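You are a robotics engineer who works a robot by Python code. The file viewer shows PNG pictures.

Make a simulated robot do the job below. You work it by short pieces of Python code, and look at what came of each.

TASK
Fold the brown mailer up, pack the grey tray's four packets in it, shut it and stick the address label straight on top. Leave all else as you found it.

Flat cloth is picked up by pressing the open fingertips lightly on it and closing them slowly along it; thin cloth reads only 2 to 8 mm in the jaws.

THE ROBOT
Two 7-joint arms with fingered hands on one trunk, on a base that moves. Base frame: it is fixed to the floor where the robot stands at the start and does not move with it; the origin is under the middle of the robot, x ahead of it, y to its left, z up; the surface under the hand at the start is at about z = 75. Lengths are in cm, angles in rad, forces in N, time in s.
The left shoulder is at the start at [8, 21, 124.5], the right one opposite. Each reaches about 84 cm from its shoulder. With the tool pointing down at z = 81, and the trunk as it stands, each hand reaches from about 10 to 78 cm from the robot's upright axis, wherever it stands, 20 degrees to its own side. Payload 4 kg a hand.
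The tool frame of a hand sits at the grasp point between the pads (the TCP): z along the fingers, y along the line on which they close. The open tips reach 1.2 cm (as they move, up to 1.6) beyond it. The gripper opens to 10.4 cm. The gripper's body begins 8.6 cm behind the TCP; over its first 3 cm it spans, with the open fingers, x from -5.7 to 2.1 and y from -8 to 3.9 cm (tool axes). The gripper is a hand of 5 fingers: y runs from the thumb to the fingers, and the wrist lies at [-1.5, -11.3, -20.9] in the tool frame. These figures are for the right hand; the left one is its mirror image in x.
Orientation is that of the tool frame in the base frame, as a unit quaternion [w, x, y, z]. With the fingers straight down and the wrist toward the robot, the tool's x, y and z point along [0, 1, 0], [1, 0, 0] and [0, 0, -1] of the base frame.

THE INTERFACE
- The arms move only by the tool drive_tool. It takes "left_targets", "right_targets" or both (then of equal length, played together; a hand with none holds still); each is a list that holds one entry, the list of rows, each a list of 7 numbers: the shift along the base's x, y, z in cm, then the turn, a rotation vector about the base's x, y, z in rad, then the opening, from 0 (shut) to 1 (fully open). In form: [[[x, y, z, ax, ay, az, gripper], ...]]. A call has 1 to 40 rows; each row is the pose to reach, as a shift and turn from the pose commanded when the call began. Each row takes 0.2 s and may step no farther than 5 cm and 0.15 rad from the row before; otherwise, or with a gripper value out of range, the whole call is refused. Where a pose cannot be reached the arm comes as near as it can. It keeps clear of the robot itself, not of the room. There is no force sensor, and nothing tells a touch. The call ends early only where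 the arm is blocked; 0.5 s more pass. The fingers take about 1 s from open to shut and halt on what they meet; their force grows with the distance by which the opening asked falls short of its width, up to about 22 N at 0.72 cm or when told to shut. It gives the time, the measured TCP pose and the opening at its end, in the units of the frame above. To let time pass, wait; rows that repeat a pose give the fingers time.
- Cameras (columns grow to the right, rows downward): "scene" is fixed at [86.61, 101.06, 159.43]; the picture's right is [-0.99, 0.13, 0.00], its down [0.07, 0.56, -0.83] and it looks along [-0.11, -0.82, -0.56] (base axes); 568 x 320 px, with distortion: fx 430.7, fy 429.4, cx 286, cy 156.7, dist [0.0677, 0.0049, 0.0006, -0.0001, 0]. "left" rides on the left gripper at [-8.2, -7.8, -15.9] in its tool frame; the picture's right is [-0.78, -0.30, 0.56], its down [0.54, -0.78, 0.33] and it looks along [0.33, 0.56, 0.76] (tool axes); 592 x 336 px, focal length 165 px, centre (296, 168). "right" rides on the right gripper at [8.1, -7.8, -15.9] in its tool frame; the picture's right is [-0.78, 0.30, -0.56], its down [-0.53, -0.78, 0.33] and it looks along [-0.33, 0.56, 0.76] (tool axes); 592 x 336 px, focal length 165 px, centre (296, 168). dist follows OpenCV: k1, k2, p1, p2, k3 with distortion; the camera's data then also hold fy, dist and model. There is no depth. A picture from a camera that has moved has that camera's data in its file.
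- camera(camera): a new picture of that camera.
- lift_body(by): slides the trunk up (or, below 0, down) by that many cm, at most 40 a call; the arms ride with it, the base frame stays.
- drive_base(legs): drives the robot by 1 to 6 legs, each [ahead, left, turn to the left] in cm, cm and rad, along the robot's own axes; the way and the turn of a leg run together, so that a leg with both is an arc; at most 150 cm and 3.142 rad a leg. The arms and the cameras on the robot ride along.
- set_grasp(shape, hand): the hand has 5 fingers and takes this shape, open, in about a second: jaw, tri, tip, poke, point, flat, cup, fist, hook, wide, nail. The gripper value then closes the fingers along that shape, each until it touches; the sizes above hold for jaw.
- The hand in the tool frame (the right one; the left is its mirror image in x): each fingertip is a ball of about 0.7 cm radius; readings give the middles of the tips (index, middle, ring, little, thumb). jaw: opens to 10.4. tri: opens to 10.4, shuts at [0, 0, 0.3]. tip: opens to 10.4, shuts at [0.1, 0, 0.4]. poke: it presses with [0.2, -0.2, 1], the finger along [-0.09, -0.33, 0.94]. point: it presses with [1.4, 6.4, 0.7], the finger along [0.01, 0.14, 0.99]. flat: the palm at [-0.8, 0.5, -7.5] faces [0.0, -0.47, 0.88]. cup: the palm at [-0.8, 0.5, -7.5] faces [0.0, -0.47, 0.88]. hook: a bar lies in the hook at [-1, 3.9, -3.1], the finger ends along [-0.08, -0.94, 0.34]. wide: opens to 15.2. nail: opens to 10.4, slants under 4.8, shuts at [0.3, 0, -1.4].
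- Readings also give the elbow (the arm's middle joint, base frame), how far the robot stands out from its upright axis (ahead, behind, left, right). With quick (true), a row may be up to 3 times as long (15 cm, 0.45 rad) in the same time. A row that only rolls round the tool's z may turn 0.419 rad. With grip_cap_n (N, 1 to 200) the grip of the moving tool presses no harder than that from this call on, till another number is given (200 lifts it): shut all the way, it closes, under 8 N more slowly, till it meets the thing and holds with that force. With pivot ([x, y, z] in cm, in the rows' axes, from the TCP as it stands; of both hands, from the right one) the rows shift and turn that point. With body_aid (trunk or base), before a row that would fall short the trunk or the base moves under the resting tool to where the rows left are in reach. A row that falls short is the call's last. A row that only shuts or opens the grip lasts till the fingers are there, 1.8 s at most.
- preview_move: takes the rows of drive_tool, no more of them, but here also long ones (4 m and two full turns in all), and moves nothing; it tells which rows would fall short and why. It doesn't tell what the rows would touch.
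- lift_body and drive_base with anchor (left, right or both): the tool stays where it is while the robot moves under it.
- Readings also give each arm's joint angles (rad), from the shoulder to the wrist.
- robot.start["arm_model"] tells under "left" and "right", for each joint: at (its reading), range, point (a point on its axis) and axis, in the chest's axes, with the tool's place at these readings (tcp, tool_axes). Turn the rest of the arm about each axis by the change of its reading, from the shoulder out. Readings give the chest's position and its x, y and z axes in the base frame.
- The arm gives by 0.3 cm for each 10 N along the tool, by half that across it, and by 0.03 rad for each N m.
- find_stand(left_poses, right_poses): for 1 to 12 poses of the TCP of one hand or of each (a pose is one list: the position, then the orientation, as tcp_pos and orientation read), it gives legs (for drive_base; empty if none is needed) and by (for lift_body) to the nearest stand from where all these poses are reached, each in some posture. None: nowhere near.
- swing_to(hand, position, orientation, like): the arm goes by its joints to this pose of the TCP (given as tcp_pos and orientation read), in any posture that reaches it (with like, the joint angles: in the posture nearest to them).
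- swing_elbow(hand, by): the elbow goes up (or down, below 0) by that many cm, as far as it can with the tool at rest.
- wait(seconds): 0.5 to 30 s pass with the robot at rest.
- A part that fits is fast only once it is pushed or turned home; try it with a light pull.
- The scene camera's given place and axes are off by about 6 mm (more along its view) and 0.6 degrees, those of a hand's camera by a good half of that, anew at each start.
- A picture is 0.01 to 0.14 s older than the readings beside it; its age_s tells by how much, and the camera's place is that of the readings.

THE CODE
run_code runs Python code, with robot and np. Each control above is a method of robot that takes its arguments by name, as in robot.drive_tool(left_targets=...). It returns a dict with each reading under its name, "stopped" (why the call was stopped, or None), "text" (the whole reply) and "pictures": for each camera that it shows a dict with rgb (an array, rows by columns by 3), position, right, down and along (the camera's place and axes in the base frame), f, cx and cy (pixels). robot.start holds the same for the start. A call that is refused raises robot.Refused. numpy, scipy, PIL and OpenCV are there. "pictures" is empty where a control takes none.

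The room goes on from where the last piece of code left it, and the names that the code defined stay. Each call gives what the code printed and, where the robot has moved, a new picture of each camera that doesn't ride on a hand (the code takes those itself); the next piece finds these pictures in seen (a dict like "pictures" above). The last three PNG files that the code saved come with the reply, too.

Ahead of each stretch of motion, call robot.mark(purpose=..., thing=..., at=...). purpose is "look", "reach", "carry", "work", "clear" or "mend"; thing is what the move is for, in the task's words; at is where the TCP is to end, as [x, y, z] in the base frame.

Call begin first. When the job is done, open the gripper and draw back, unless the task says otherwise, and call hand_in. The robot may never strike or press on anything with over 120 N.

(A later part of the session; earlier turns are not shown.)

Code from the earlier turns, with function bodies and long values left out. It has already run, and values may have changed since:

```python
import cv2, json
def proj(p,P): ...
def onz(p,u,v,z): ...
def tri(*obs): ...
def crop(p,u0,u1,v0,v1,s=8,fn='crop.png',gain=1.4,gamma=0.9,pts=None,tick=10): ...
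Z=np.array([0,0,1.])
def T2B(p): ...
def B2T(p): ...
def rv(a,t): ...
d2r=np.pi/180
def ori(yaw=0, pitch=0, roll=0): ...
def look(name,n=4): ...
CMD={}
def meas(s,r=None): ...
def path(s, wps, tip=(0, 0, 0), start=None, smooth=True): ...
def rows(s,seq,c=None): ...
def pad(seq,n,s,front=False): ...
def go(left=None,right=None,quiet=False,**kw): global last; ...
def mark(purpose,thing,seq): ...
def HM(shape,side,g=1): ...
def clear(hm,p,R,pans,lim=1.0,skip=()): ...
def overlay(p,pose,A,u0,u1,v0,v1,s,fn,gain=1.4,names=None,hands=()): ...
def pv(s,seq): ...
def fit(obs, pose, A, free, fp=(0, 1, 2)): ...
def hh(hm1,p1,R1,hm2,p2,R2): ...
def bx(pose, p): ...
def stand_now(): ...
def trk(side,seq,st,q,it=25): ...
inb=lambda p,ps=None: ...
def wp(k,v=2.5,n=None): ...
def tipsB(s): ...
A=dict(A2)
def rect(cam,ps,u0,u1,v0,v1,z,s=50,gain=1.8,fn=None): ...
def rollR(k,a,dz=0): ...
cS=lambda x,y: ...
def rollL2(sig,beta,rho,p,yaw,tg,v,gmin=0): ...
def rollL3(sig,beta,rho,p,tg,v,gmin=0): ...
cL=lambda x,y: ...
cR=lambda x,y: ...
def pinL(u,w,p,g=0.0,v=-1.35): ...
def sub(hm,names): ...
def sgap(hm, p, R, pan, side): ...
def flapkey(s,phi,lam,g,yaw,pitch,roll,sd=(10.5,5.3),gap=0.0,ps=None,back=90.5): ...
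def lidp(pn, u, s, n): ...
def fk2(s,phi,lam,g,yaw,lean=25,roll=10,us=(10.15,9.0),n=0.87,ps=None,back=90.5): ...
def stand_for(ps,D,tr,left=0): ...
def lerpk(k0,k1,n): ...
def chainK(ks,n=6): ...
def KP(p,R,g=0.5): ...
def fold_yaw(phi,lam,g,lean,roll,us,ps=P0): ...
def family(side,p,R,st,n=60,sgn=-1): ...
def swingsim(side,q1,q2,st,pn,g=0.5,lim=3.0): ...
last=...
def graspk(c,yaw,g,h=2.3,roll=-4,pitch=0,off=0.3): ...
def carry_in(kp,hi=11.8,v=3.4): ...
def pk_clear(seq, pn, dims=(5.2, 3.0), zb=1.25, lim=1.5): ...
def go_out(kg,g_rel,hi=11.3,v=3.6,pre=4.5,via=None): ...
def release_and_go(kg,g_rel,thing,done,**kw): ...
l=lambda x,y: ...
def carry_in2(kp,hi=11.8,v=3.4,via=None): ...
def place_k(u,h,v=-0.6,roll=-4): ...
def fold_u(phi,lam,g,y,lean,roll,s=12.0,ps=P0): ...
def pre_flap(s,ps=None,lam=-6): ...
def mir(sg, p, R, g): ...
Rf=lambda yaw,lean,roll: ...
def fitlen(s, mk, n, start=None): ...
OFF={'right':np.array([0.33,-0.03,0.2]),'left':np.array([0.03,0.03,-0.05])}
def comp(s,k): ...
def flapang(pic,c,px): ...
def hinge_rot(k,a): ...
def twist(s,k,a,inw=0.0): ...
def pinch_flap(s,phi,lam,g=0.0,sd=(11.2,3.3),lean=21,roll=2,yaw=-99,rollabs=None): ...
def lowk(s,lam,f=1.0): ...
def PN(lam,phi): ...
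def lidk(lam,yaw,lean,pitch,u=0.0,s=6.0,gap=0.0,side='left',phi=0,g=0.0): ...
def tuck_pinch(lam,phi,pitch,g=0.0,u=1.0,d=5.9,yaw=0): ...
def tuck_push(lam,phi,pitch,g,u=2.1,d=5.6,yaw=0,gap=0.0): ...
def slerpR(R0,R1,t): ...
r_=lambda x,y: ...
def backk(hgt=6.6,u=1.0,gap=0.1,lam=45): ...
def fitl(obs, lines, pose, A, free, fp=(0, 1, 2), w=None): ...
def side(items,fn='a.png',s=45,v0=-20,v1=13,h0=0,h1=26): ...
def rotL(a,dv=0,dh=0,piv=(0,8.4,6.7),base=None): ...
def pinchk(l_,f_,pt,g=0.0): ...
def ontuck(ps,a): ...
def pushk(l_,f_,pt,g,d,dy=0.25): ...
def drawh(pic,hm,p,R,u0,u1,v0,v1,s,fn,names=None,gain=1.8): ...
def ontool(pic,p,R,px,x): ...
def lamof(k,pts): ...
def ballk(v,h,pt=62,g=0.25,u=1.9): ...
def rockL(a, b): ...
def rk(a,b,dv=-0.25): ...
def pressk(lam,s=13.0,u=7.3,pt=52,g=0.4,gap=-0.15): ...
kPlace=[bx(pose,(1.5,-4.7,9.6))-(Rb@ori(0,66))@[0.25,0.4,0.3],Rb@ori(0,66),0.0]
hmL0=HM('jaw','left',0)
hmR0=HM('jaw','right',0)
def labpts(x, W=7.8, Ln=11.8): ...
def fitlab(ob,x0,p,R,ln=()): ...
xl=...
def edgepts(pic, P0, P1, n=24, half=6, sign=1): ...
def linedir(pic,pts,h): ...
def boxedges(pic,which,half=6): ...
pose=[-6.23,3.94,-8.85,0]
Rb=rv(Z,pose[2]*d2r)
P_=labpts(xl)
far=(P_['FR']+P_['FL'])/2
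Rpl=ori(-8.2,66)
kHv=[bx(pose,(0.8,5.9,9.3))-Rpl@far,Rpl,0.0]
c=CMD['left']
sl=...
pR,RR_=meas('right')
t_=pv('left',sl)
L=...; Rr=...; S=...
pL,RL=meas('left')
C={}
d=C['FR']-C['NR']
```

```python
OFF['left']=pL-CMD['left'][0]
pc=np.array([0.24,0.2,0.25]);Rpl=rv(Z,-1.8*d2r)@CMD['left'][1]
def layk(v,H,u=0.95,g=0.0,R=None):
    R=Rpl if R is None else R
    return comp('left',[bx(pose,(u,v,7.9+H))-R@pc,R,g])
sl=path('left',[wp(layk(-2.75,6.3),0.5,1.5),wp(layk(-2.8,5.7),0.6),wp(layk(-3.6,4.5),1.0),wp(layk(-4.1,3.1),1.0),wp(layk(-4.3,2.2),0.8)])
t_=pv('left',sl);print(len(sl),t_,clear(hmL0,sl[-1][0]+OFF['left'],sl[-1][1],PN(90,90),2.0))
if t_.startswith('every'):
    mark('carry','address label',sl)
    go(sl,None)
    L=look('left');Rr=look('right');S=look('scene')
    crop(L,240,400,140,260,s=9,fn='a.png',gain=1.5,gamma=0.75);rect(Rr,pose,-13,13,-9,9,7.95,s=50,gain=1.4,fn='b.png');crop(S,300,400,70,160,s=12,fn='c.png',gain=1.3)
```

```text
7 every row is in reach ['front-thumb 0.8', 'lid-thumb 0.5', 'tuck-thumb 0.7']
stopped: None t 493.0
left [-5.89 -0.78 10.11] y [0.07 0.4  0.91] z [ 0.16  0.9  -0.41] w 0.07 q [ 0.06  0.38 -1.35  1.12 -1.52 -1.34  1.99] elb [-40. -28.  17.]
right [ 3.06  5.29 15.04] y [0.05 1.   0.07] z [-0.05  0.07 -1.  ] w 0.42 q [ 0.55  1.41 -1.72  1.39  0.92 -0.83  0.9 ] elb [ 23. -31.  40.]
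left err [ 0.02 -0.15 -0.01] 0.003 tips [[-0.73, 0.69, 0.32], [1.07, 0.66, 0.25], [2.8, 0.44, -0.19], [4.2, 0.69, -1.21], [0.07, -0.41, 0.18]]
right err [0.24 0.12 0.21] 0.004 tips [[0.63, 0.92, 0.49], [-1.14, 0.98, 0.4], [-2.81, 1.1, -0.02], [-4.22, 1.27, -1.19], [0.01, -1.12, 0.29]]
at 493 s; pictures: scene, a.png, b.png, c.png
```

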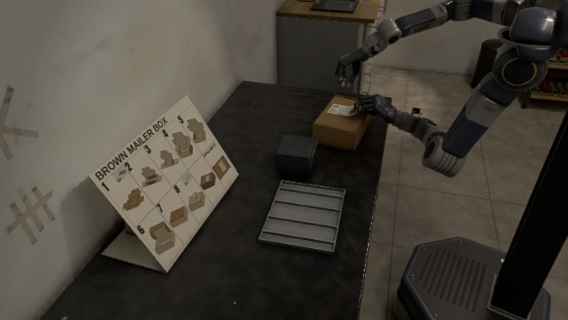

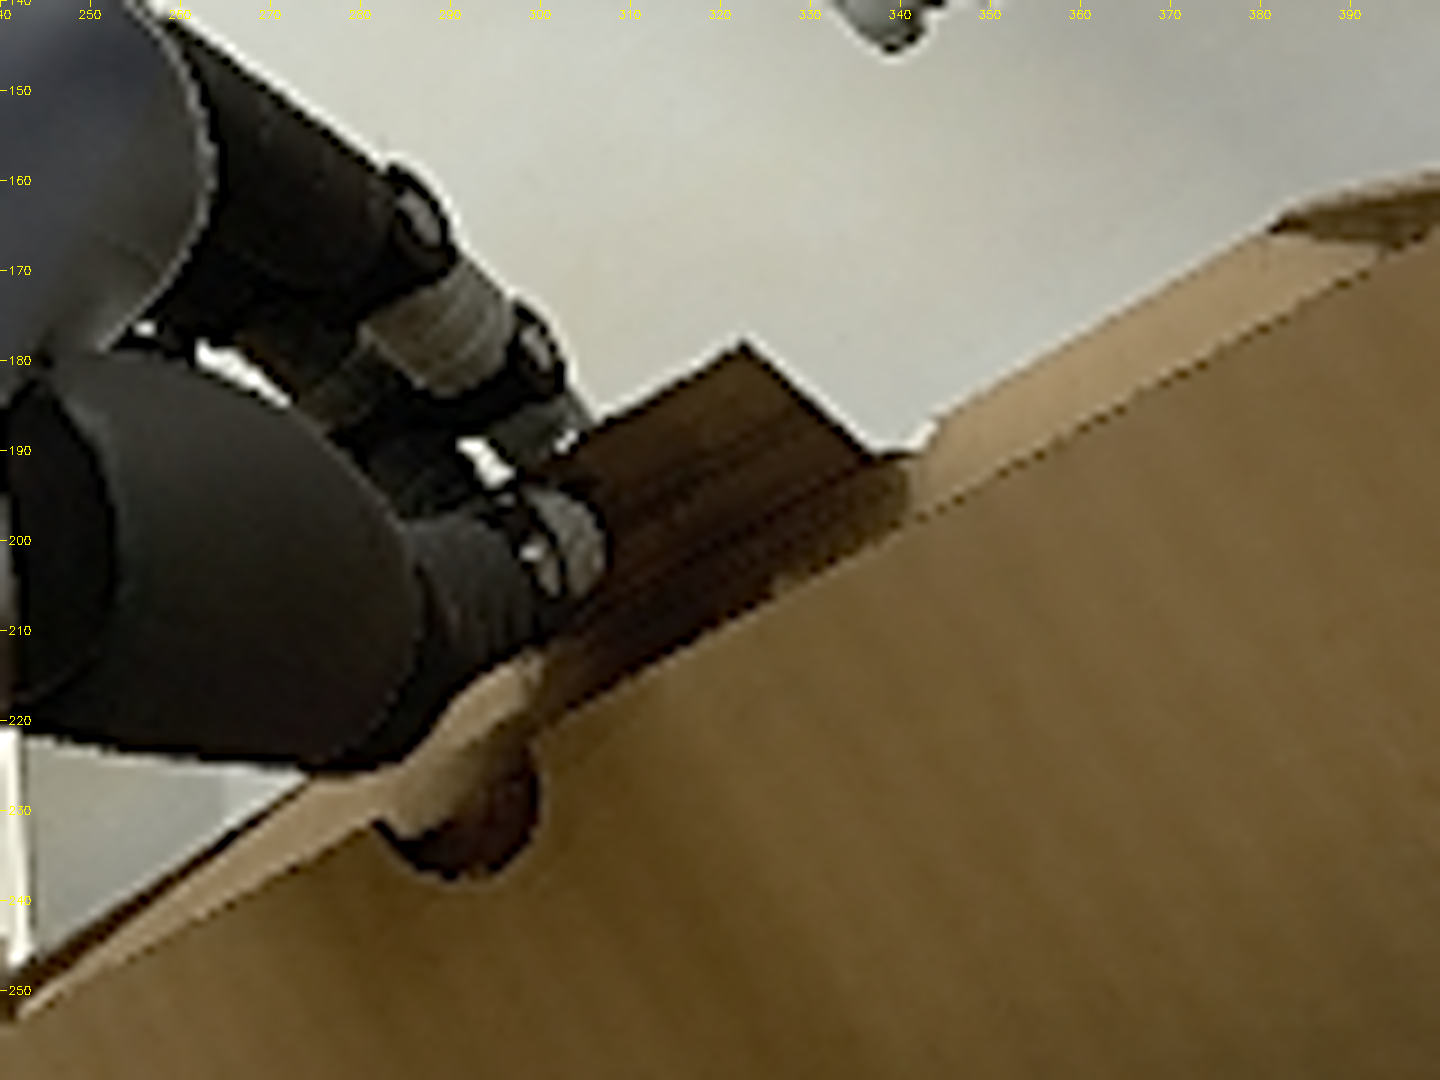

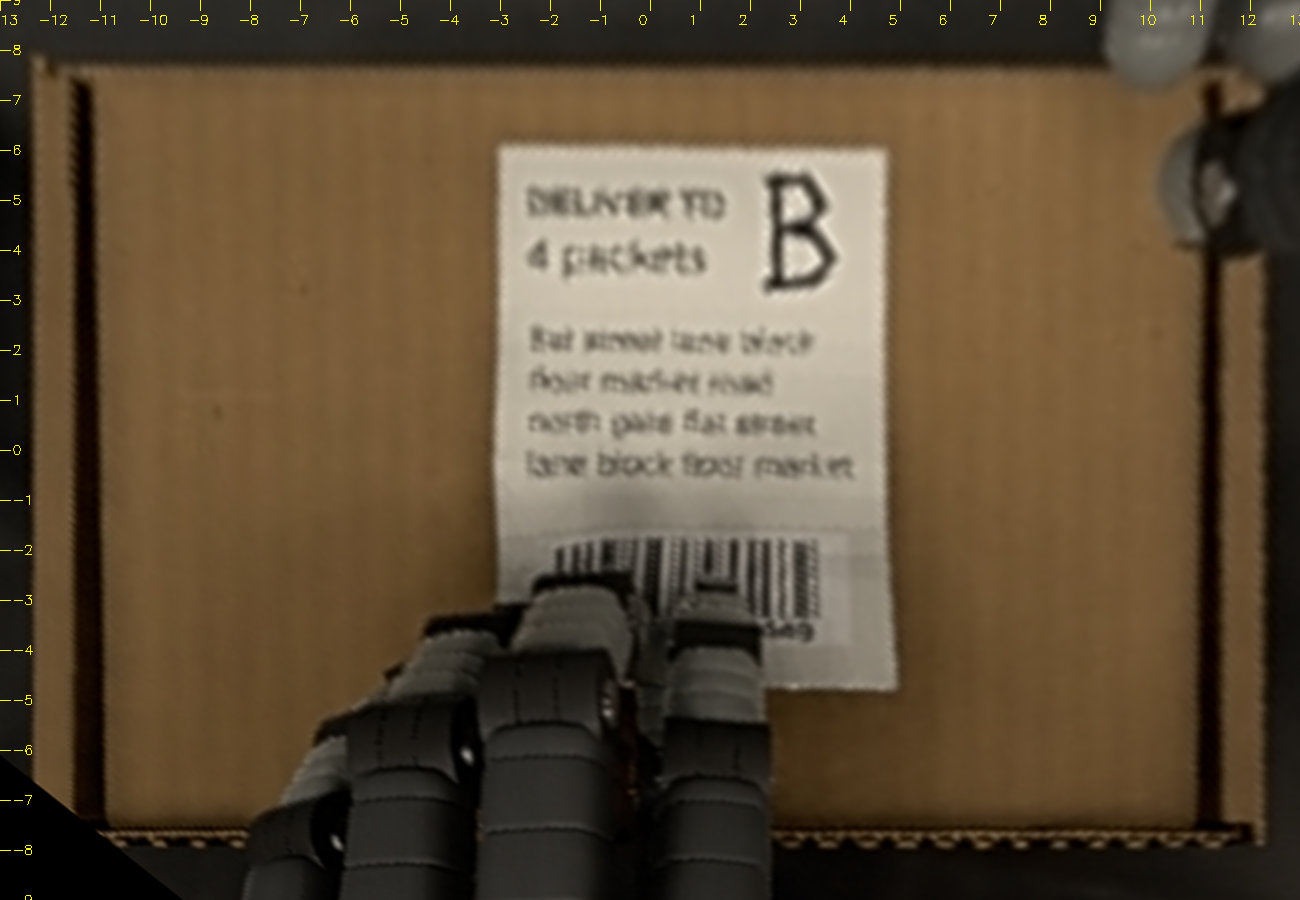

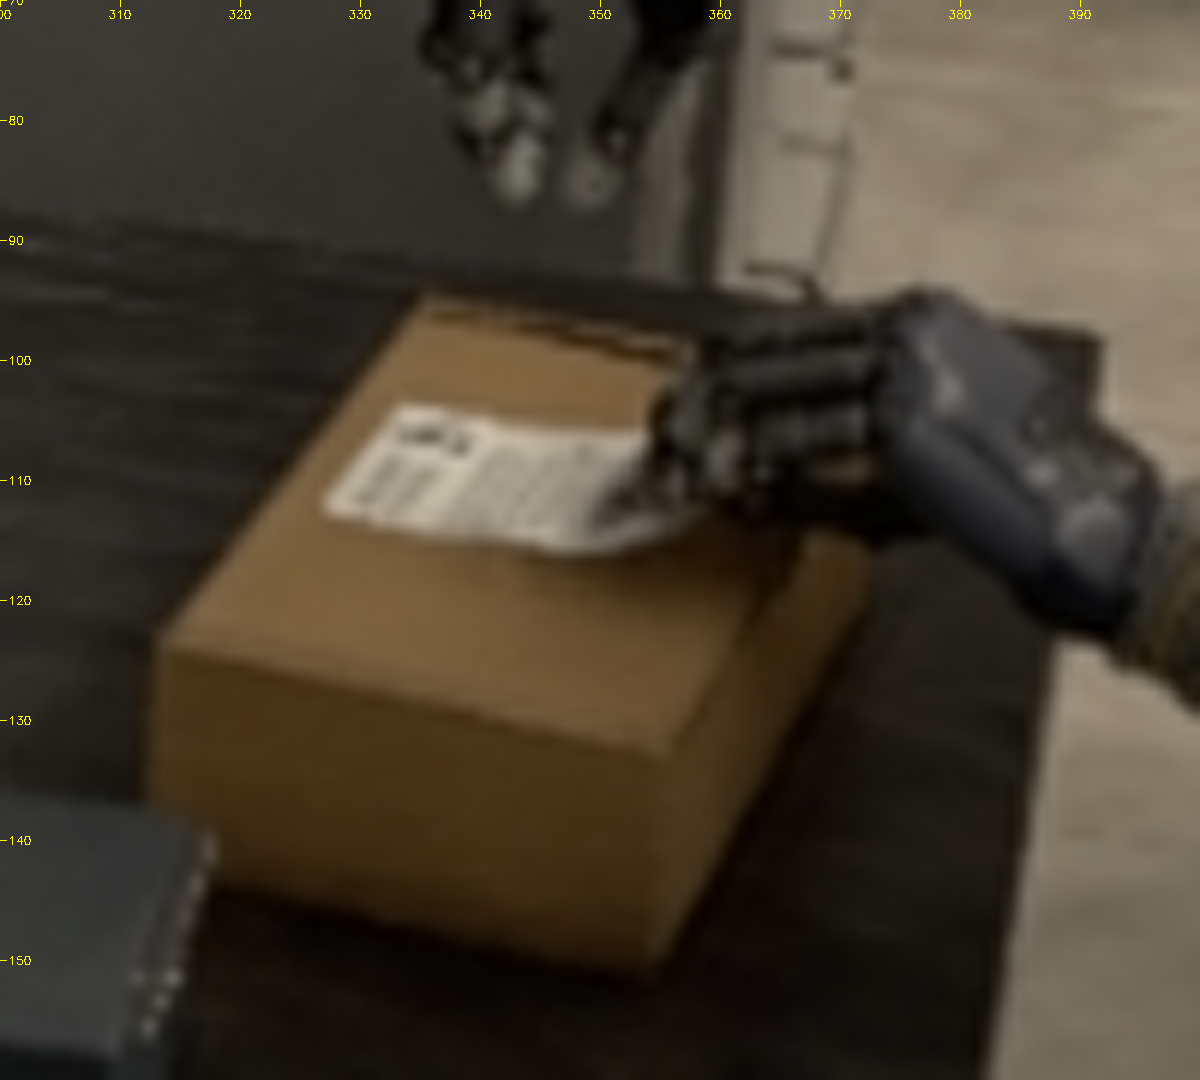

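```python
pR,RR_=meas('right');OFF['right']=pR-CMD['right'][0];pL,RL=meas('left');OFF['left']=pL-CMD['left'][0]
Rw=Rb@ori(0,4,4)
print([(round((Rw@np.array(t))[2],2)) for t in last['right_fingertips']])
def wk(u,v,h): return comp('right',[bx(pose,(u,v,h)),Rw,0.06])
s1=path('right',[wp(wk(2.5,3.9,12.2),2.6),wp(wk(-1.0,4.1,10.0),2.2),wp(wk(-1.1,4.1,8.72),0.6)])
c=CMD['left']
l2=[[c[0],c[1],0.1]]
kSt=comp('left',[bx(pose,(1.0,-9.45,5.8)),c[1],0.1])
l2+=path('left',[(c[0]+Rb@[0,-2.2,0.35],None,0.1,1.1),(c[0]+Rb@[0,-5.3,0.0],None,0.1,2.0),(kSt[0]+Rb@[0,-0.7,1.0],None,0.1,2.0),wp(kSt,1.0)],start=l2[-1])
SL=pad(l2,len(l2)+len(s1)+1,'left',front=True)
SR=pad(s1,len(SL),'right')
hl1=HM('jaw','left',0.1);hr1=HM('jaw','right',0.06)
for i,(k,kl) in enumerate(zip(SR,SL)): print(i,inb(k[0]+OFF['right']).round(1),inb(kl[0]+OFF['left']).round(1),kl[2],clear(hl1,kl[0]+OFF['left'],kl[1],PN(90,90),1.0),hh(hr1,k[0],k[1],hl1,kl[0],kl[1]))
t_=robot.preview_move(left_targets=[rows('left',SL)],right_targets=[rows('right',SR)])['text'].split('\n')[0];print(t_)
```

```text
[np.float64(-0.38), np.float64(-0.41), np.float64(-0.1), np.float64(0.98), np.float64(-0.37)]
0 [ 6.5  3.3 14.1] [ 1.1 -4.6 10.1] 0.0 ['front-thumb 0.5', 'lid-thumb 0.1', 'tuck-thumb 0.4'] thumb/index 6.3
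1 [ 4.3  3.7 13.1] [ 1.1 -4.6 10.1] 0.0 ['front-thumb 0.5', 'lid-thumb 0.1', 'tuck-thumb 0.4'] thumb/index 5.2
2 [ 2.2  3.9 12. ] [ 1.1 -4.6 10.1] 0.0 ['front-thumb 0.5', 'lid-thumb 0.1', 'tuck-thumb 0.4'] thumb/middle 4.5
3 [-0.1  4.1 10.8] [ 1.1 -4.6 10.1] 0.0 ['front-thumb 0.5', 'lid-thumb 0.1', 'tuck-thumb 0.4'] thumb/middle 4.1
4 [-1.   4.1  9.8] [ 1.1 -4.6 10.1] 0.0 ['front-thumb 0.5', 'lid-thumb 0.1', 'tuck-thumb 0.4'] thumb/middle 4.0
5 [-1.1  4.1  9.2] [ 1.1 -4.6 10.1] 0.0 ['front-thumb 0.5', 'lid-thumb 0.1', 'tuck-thumb 0.4'] wrist/middle 3.4
6 [-1.1  4.1  8.7] [ 1.1 -4.6 10.1] 0.0 ['front-thumb 0.5', 'lid-thumb 0.1', 'tuck-thumb 0.4'] wrist/middle 3.0
7 [-1.1  4.1  8.7] [ 1.1 -4.6 10.1] 0.0 ['front-thumb 0.5', 'lid-thumb 0.1', 'tuck-thumb 0.4'] wrist/middle 3.0
8 [-1.1  4.1  8.7] [ 1.1 -4.6 10.1] 0.1 ['front-thumb 0.5', 'lid-thumb 0.1', 'tuck-thumb 0.4'] wrist/middle 3.0
9 [-1.1  4.1  8.7] [ 1.1 -5.4 10.4] 0.1 ['front-thumb 0.6', 'lid-thumb 0.3', 'tuck-thumb 0.6'] wrist/middle 3.0
10 [-1.1  4.1  8.7] [ 1.1 -6.6 10.5] 0.1 ['front-thumb 0.5', 'lid-thumb 0.4', 'tuck-thumb 0.5'] wrist/middle 3.5
11 [-1.1  4.1  8.7] [ 1.1 -8.5 10.4] 0.1 ['front-thumb 0.8'] wrist/middle 4.8
12 [-1.1  4.1  8.7] [ 1.1 -9.9 10. ] 0.1 [] wrist/middle 6.0
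13 [-1.1  4.1  8.7] [  1.  -10.1   8.1] 0.1 [] wrist/middle 7.6
14 [-1.1  4.1  8.7] [  1.  -10.1   6.5] 0.1 ['front-middle 0.7'] wrist/middle 8.8
15 [-1.1  4.1  8.7] [ 1.  -9.4  5.8] 0.1 ['front-middle 0.1', 'lid-middle 0.7', 'tuck-middle 0.5'] wrist/middle 9.0
every row is in reach
at 493 s; pictures: scene
```

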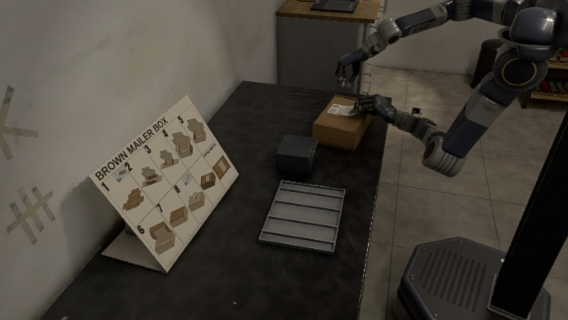

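```python
mark('work','address label',SR)
go(SL,SR)
L=look('left');Rr=look('right');S=look('scene')
crop(L,200,450,60,260,s=6,fn='a.png',gain=1.4,gamma=0.8);rect(Rr,pose,-13,13,-9,9,7.95,s=50,gain=1.4,fn='b.png');crop(S,300,400,70,160,s=12,fn='c.png',gain=1.3)
print(tipsB('right'));print(tipsB('left'))
```

```text
stopped: None t 497.3
left [-6.76 -6.08  7.7 ] y [0.06 0.38 0.92] z [ 0.17  0.91 -0.38] w 0.83 q [ 0.02  0.29 -1.4   1.07 -1.58 -1.46  2.06] elb [-40. -30.  16.]
right [-6.94  7.77  9.34] y [0.17 0.98 0.07] z [-0.06  0.08 -1.  ] w 0.51 q [ 0.2   1.27 -1.73  1.15  0.7  -0.89  1.24] elb [ 15. -25.  36.]
left err [-0.05 -0.68  1.89] 0.028 tips [[-0.76, 1.71, 0.46], [1.18, 1.29, 0.37], [2.78, 1.25, 0.04], [4.18, 1.51, -1.17], [0.04, 1.22, -0.74]]
right err [-0.01 -0.28  0.83] 0.009 tips [[0.63, 0.92, 0.49], [-1.11, 1.07, 0.41], [-2.81, 1.1, -0.02], [-4.22, 1.27, -1.19], [0.07, -0.79, 0.22]]
[[-1.94  4.63  8.96]
 [-0.2   4.76  8.93]
 [ 1.53  4.74  9.24]
 [ 3.02  4.82 10.32]
 [-1.39  2.9   9.07]]
[[  1.78  -8.92   9.11]
 [ -0.16  -9.12   8.73]
 [ -1.77  -9.4    8.8 ]
 [ -3.2  -10.38   9.49]
 [  0.95 -10.19   9.11]]
at 497 s; pictures: scene, a.png, b.png, c.png
```

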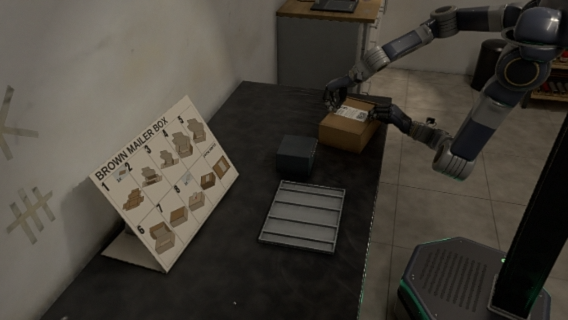

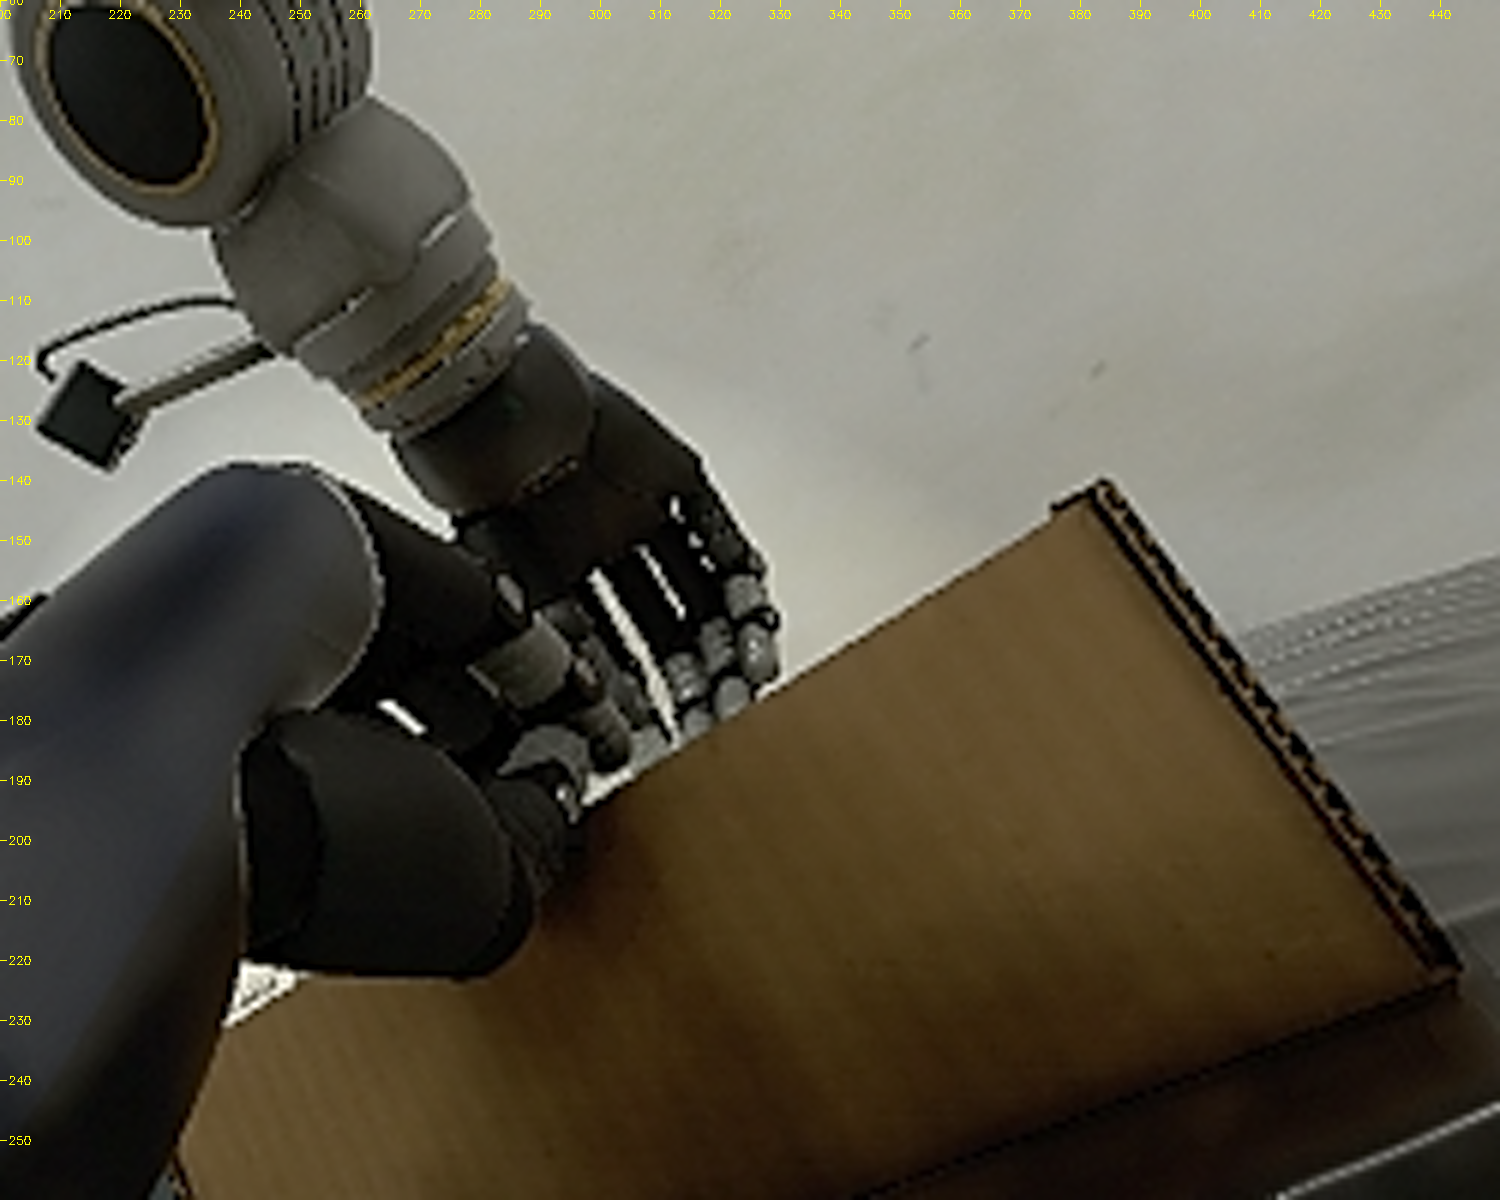

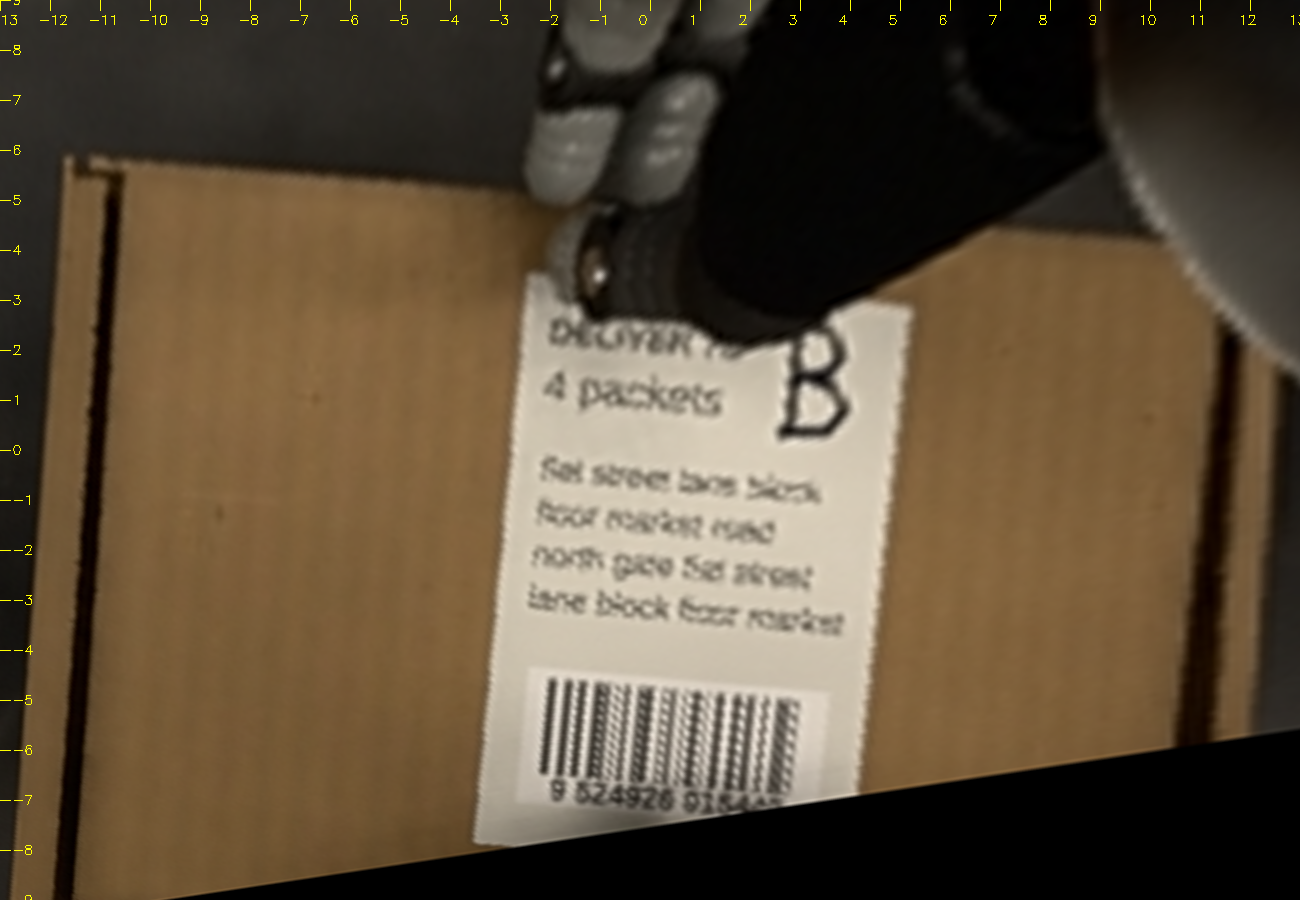

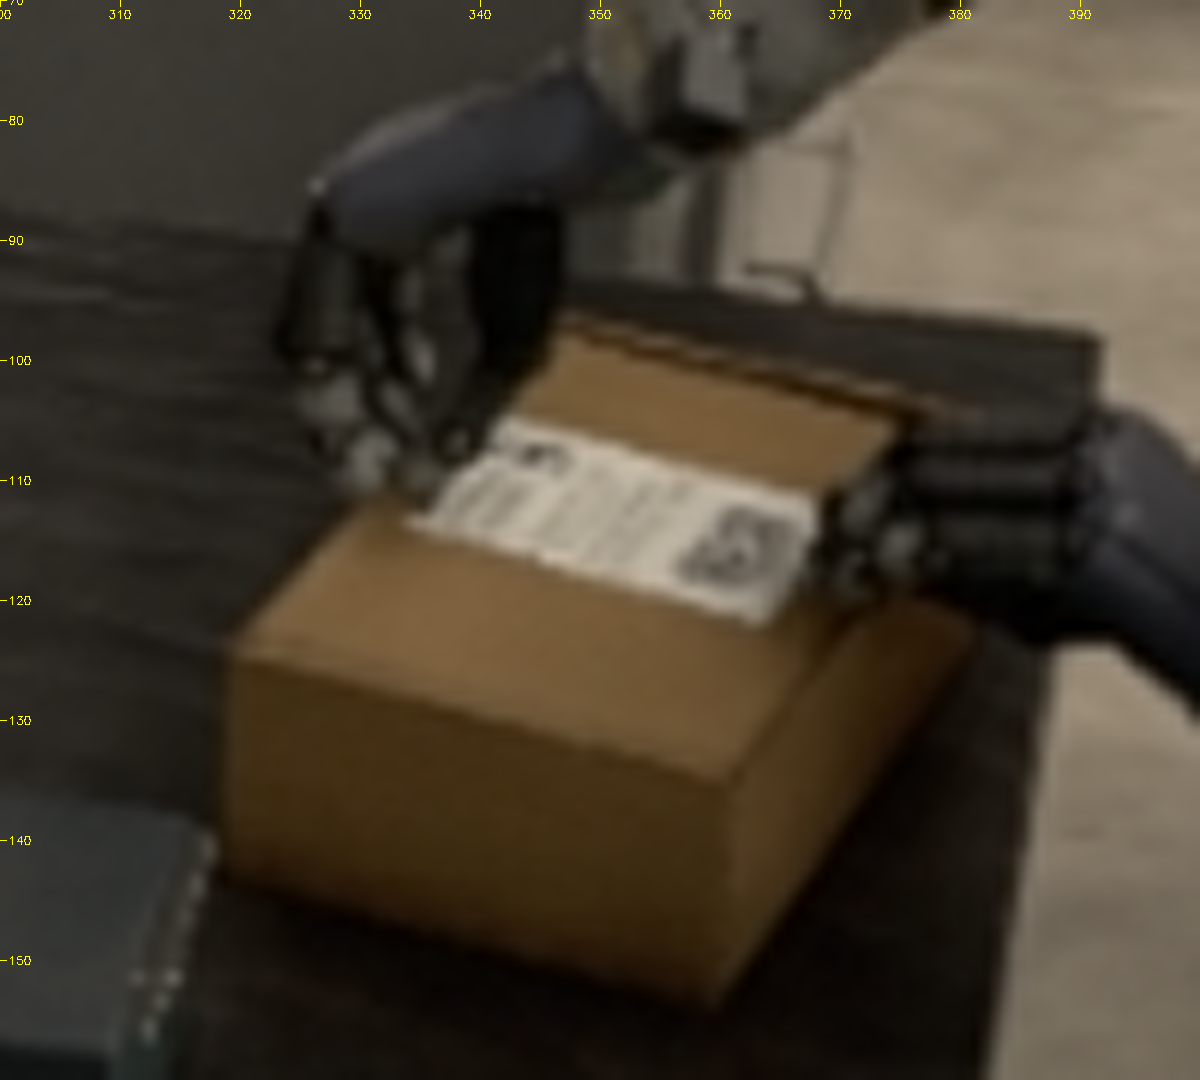

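```python
obs=[(Rr,'sL',(-19.8,7.75),tuple(proj(Rr,T2B(bx(pose,(-11.68,5.88,7.95)))))),(L,'sR',(19.8,-7.75),(384.5,140)),(L,'base',(12.2,-7.7),(443.5,222.5)),(S,'base',(-12.2,-7.7),(359.7,154)),(S,'sL',(-19.8,7.75),(319,123.8)),(S,'sR',(19.8,7.75),(347,96)),(S,'sL',(-19.8,-7.75),(361,135))]
pose_old=list(pose)
p2,a2=fit(obs,pose,A,[])
pose=list(p2);Rb=rv(Z,pose[2]*d2r)
print(boxedges(Rr,['left'],8))
rect(Rr,pose,-13,13,-9,9,8.0,s=50,gain=1.4,fn='a.png')
print(tipsB('left'),tipsB('right'))
overlay(L,pose,A,200,470,100,300,5,'b.png',1.6,names=['front','sR','lid']);overlay(S,pose,A,300,400,80,165,12,'c.png',1.6,names=['front','sR','sL','lid'])
```

```text
pose [ -6.78   1.27 -12.81   0.  ] {} res [-0.2  0.7  1.2  4.7  1.7  1.  -1.3 -0.3 -0.5  0.1 -2.8 -0.2 -0.1 -0.3]
{'left': (array([-12.14,   0.31]), np.float64(-13.08), np.float64(0.004), 24)}
[[ 2.34 -6.05  9.11]
 [ 0.42 -6.38  8.73]
 [-1.17 -6.77  8.8 ]
 [-2.53 -7.85  9.49]
 [ 1.6  -7.38  9.11]] [[-2.31  7.2   8.96]
 [-0.58  7.45  8.93]
 [ 1.14  7.56  9.24]
 [ 2.62  7.73 10.32]
 [-1.64  5.52  9.07]]
at 497 s; pictures: a.png, b.png, c.png
```

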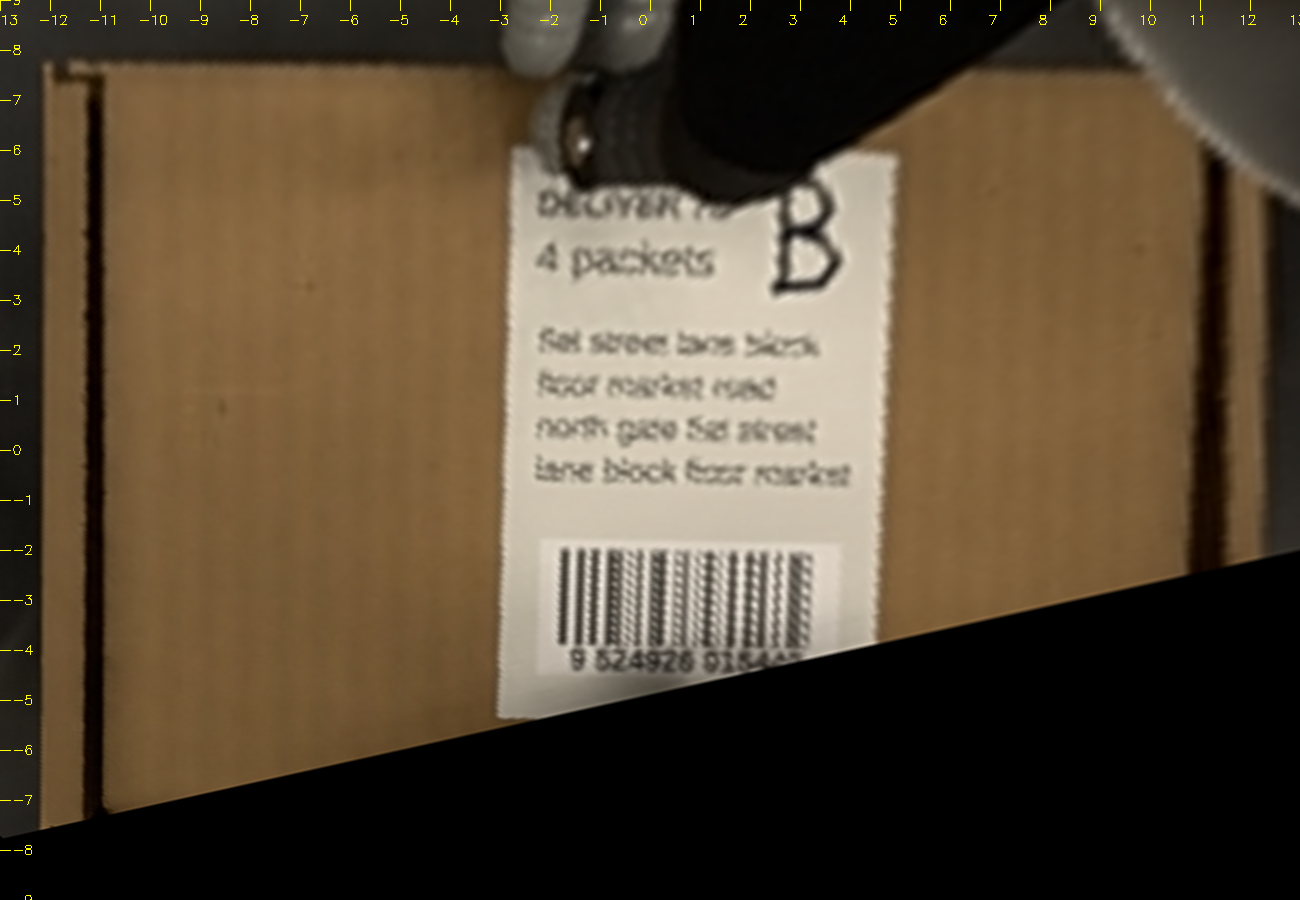

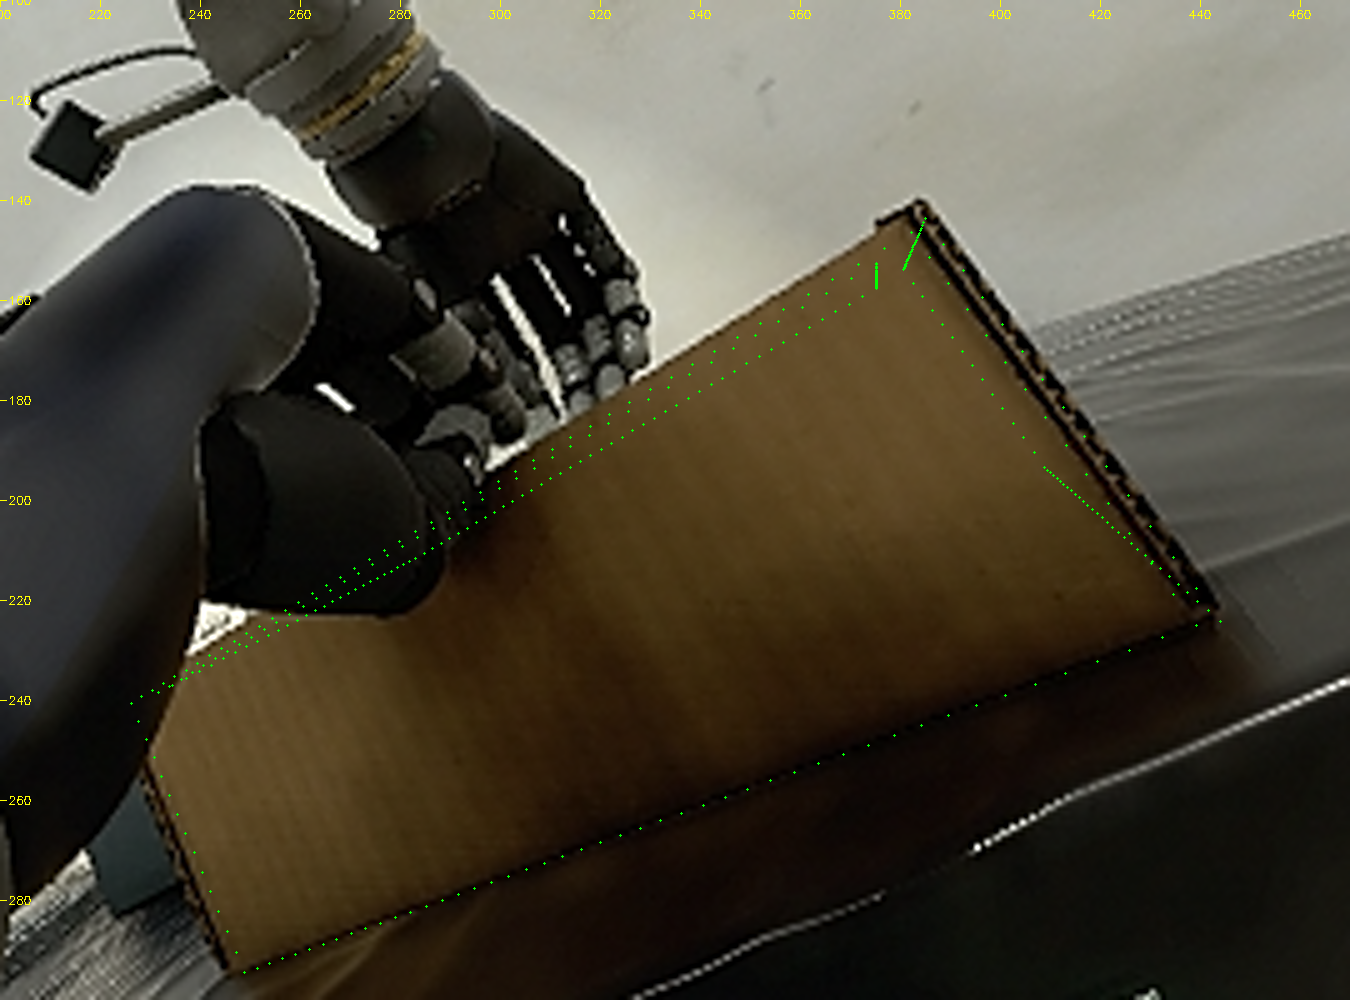

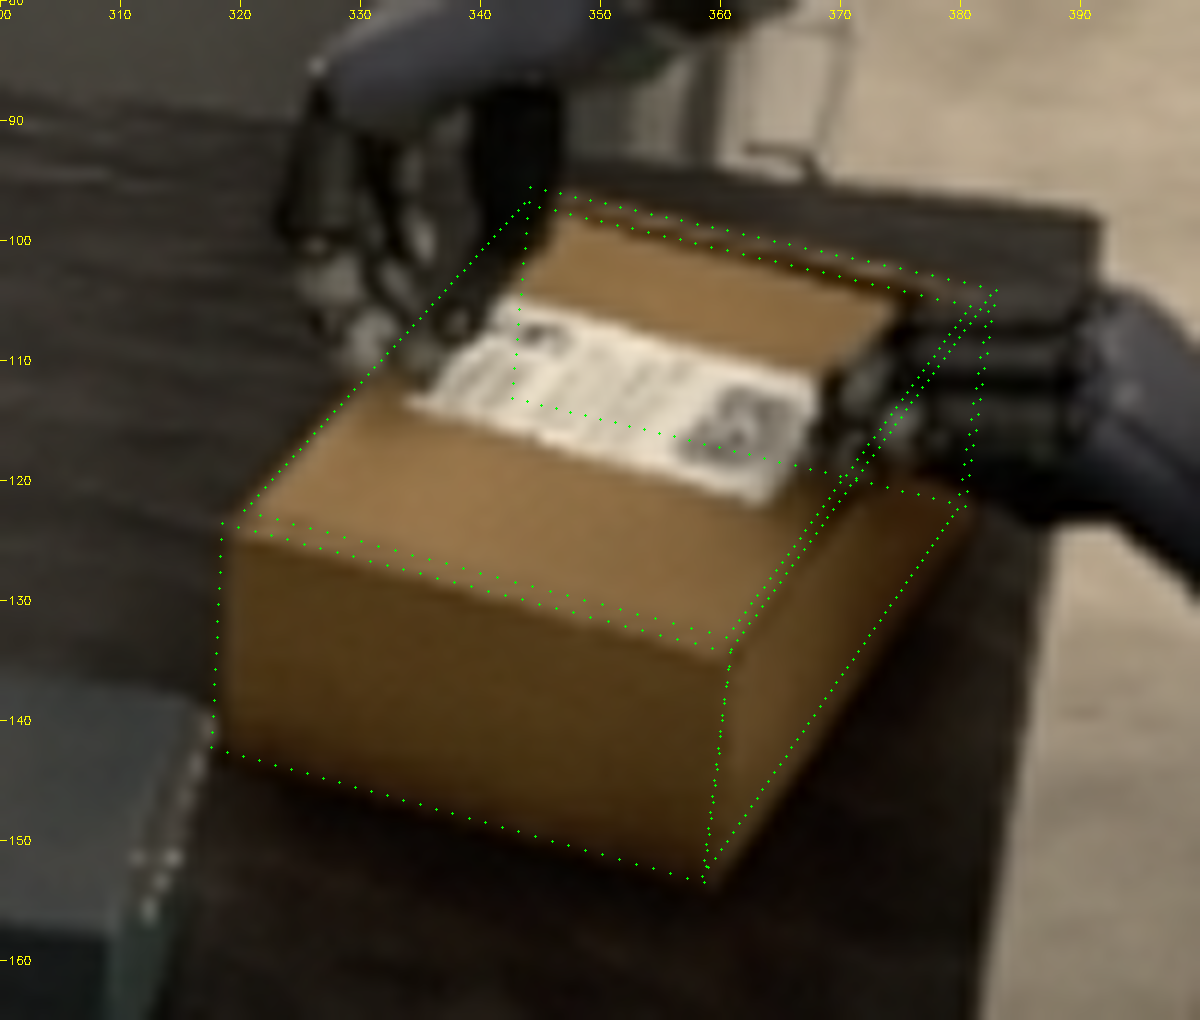

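```python
pose=[-6.75,1.2,-13.1,0];Rb=rv(Z,pose[2]*d2r)
OFF['left']=np.array([0.02,-0.15,0.0]);OFF['right']=np.array([0.15,-0.05,0.0])
c=CMD['left'];pL,RL=meas('left');print(inb(c[0]).round(2),inb(pL).round(2))
Rs_=Rb@ori(0,66);v0=inb(pL)[1]
def lk(v,h,R,u=1.0): return comp('left',[bx(pose,(u,v,h)),R,0.1])
l2=path('left',[wp(lk(v0+0.3,8.6,c[1],1.4),1.8),wp(lk(v0,10.8,c[1],1.4),1.8),wp(lk(-9.6,10.9,slerpR(c[1],Rs_,0.5)),2.2),wp(lk(-10.9,9.0,Rs_),2.2),wp(lk(-10.5,6.2,Rs_),2.0),wp(lk(-9.55,5.8,Rs_),0.9)])
Rw=Rb@ori(0,4,4)
def wk(u,v,h,g=0.06): return comp('right',[bx(pose,(u,v,h)),Rw,g])
print(inb(CMD['right'][0]+OFF['right']).round(2))
s1=path('right',[wp(wk(-1.2,4.3,8.72),1.6),wp(wk(-1.2,-3.9,8.45),1.7)])
SR=pad(s1,len(l2)+len(s1),'right',front=True);SL=pad(l2,len(SR),'left')
for i,(k,kl) in enumerate(zip(SR,SL)): print(i,inb(k[0]+OFF['right']).round(1),inb(kl[0]+OFF['left']).round(1),clear(hl1,kl[0]+OFF['left'],kl[1],PN(90,90),0.8),hh(hr1,k[0],k[1],hl1,kl[0],kl[1]))
t_=robot.preview_move(left_targets=[rows('left',SL)],right_targets=[rows('right',SR)])['text'].split('\n')[0];print(t_)
```

```text
[ 1.53 -6.42  5.81] [ 1.64 -7.09  7.7 ]
[-1.57  6.61  8.51]
0 [-1.6  6.6  8.5] [ 1.4 -6.7  7.5] ['front-thumb -0.7', 'lid-middle -0.2', 'tuck-thumb -0.6'] wrist/middle 7.7
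1 [-1.6  6.6  8.5] [ 1.4 -6.8  9.3] ['front-thumb -0.6', 'lid-thumb -0.7', 'tuck-thumb -0.6'] wrist/middle 6.4
2 [-1.6  6.6  8.5] [ 1.4 -7.1 10.8] ['lid-thumb 0.8', 'tuck-thumb 0.8'] wrist/middle 5.5
3 [-1.6  6.6  8.5] [ 1.  -9.3 10.9] [] wrist/middle 6.9
4 [-1.6  6.6  8.5] [  1.  -10.8   9.6] [] wrist/middle 8.8
5 [-1.6  6.6  8.5] [  1.  -10.8   7.5] [] wrist/middle 10.4
6 [-1.6  6.6  8.5] [  1.  -10.4   6.1] [] wrist/middle 11.2
7 [-1.6  6.6  8.5] [ 1.  -9.6  5.8] ['front-middle 0.2', 'lid-middle 0.8', 'tuck-middle 0.6'] wrist/middle 10.8
8 [-1.3  5.2  8.7] [ 1.  -9.6  5.8] ['front-middle 0.2', 'lid-middle 0.8', 'tuck-middle 0.6'] wrist/middle 10.0
9 [-1.1  3.8  8.7] [ 1.  -9.6  5.8] ['front-middle 0.2', 'lid-middle 0.8', 'tuck-middle 0.6'] wrist/middle 9.1
10 [-1.   2.3  8.7] [ 1.  -9.6  5.8] ['front-middle 0.2', 'lid-middle 0.8', 'tuck-middle 0.6'] thumb/middle 8.1
11 [-1.   0.8  8.7] [ 1.  -9.6  5.8] ['front-middle 0.2', 'lid-middle 0.8', 'tuck-middle 0.6'] thumb/middle 6.7
12 [-1.  -0.7  8.7] [ 1.  -9.6  5.8] ['front-middle 0.2', 'lid-middle 0.8', 'tuck-middle 0.6'] thumb/middle 5.3
13 [-1.1 -2.3  8.6] [ 1.  -9.6  5.8] ['front-middle 0.2', 'lid-middle 0.8', 'tuck-middle 0.6'] thumb/middle 3.8
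14 [-1.2 -3.9  8.4] [ 1.  -9.6  5.8] ['front-middle 0.2', 'lid-middle 0.8', 'tuck-middle 0.6'] thumb/middle 2.4
every row is in reach
at 497 s; pictures: scene
```

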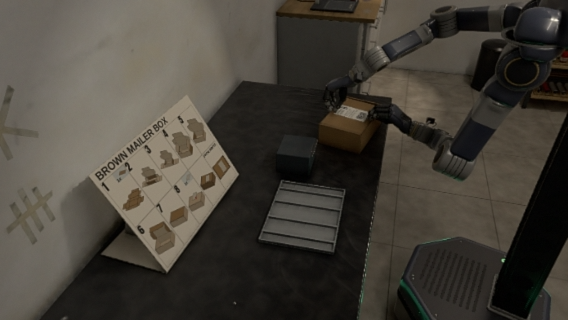

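```python
mark('mend','brown mailer',l2)
go(l2,None)
L=look('left');Rr=look('right');S=look('scene')
overlay(L,pose,A,150,520,60,300,4,'a.png',1.6,names=['front','sR']);rect(Rr,pose,-13,13,-9,9,8.0,s=50,gain=1.4,fn='b.png');overlay(S,pose,A,300,400,80,165,12,'c.png',1.6,names=['front','sL'])
print(tipsB('right'));print(tipsB('left'))
```

```text
stopped: None t 499.6
left [-7.97 -8.43  7.63] y [0.08 0.37 0.93] z [ 0.21  0.9  -0.38] w 1.01 q [ 0.35  0.17 -1.61  1.16 -1.76 -1.38  2.07] elb [-43. -34.  15.]
right [-6.74  7.95  9.29] y [0.17 0.98 0.07] z [-0.06  0.08 -0.99] w 0.45 q [ 0.21  1.27 -1.73  1.16  0.69 -0.89  1.24] elb [ 15. -25.  36.]
left err [-0.01 -0.25  1.83] 0.033 tips [[-0.63, 1.37, 0.5], [1.18, 1.29, 0.37], [2.78, 1.25, 0.04], [4.18, 1.51, -1.17], [0.01, 0.93, -0.58]]
right err [ 0.19 -0.09  0.78] 0.009 tips [[0.63, 0.92, 0.49], [-1.11, 1.07, 0.41], [-2.81, 1.1, -0.02], [-4.22, 1.27, -1.19], [0.01, -0.99, 0.28]]
[[-2.24  7.48  8.91]
 [-0.51  7.74  8.89]
 [ 1.21  7.86  9.2 ]
 [ 2.69  8.04 10.28]
 [-1.49  5.61  8.94]]
[[  1.61  -8.67   8.72]
 [ -0.2   -8.82   8.67]
 [ -1.8   -9.15   8.74]
 [ -3.21 -10.17   9.43]
 [  0.97  -9.84   8.71]]
at 500 s; pictures: scene, a.png, b.png, c.png
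```

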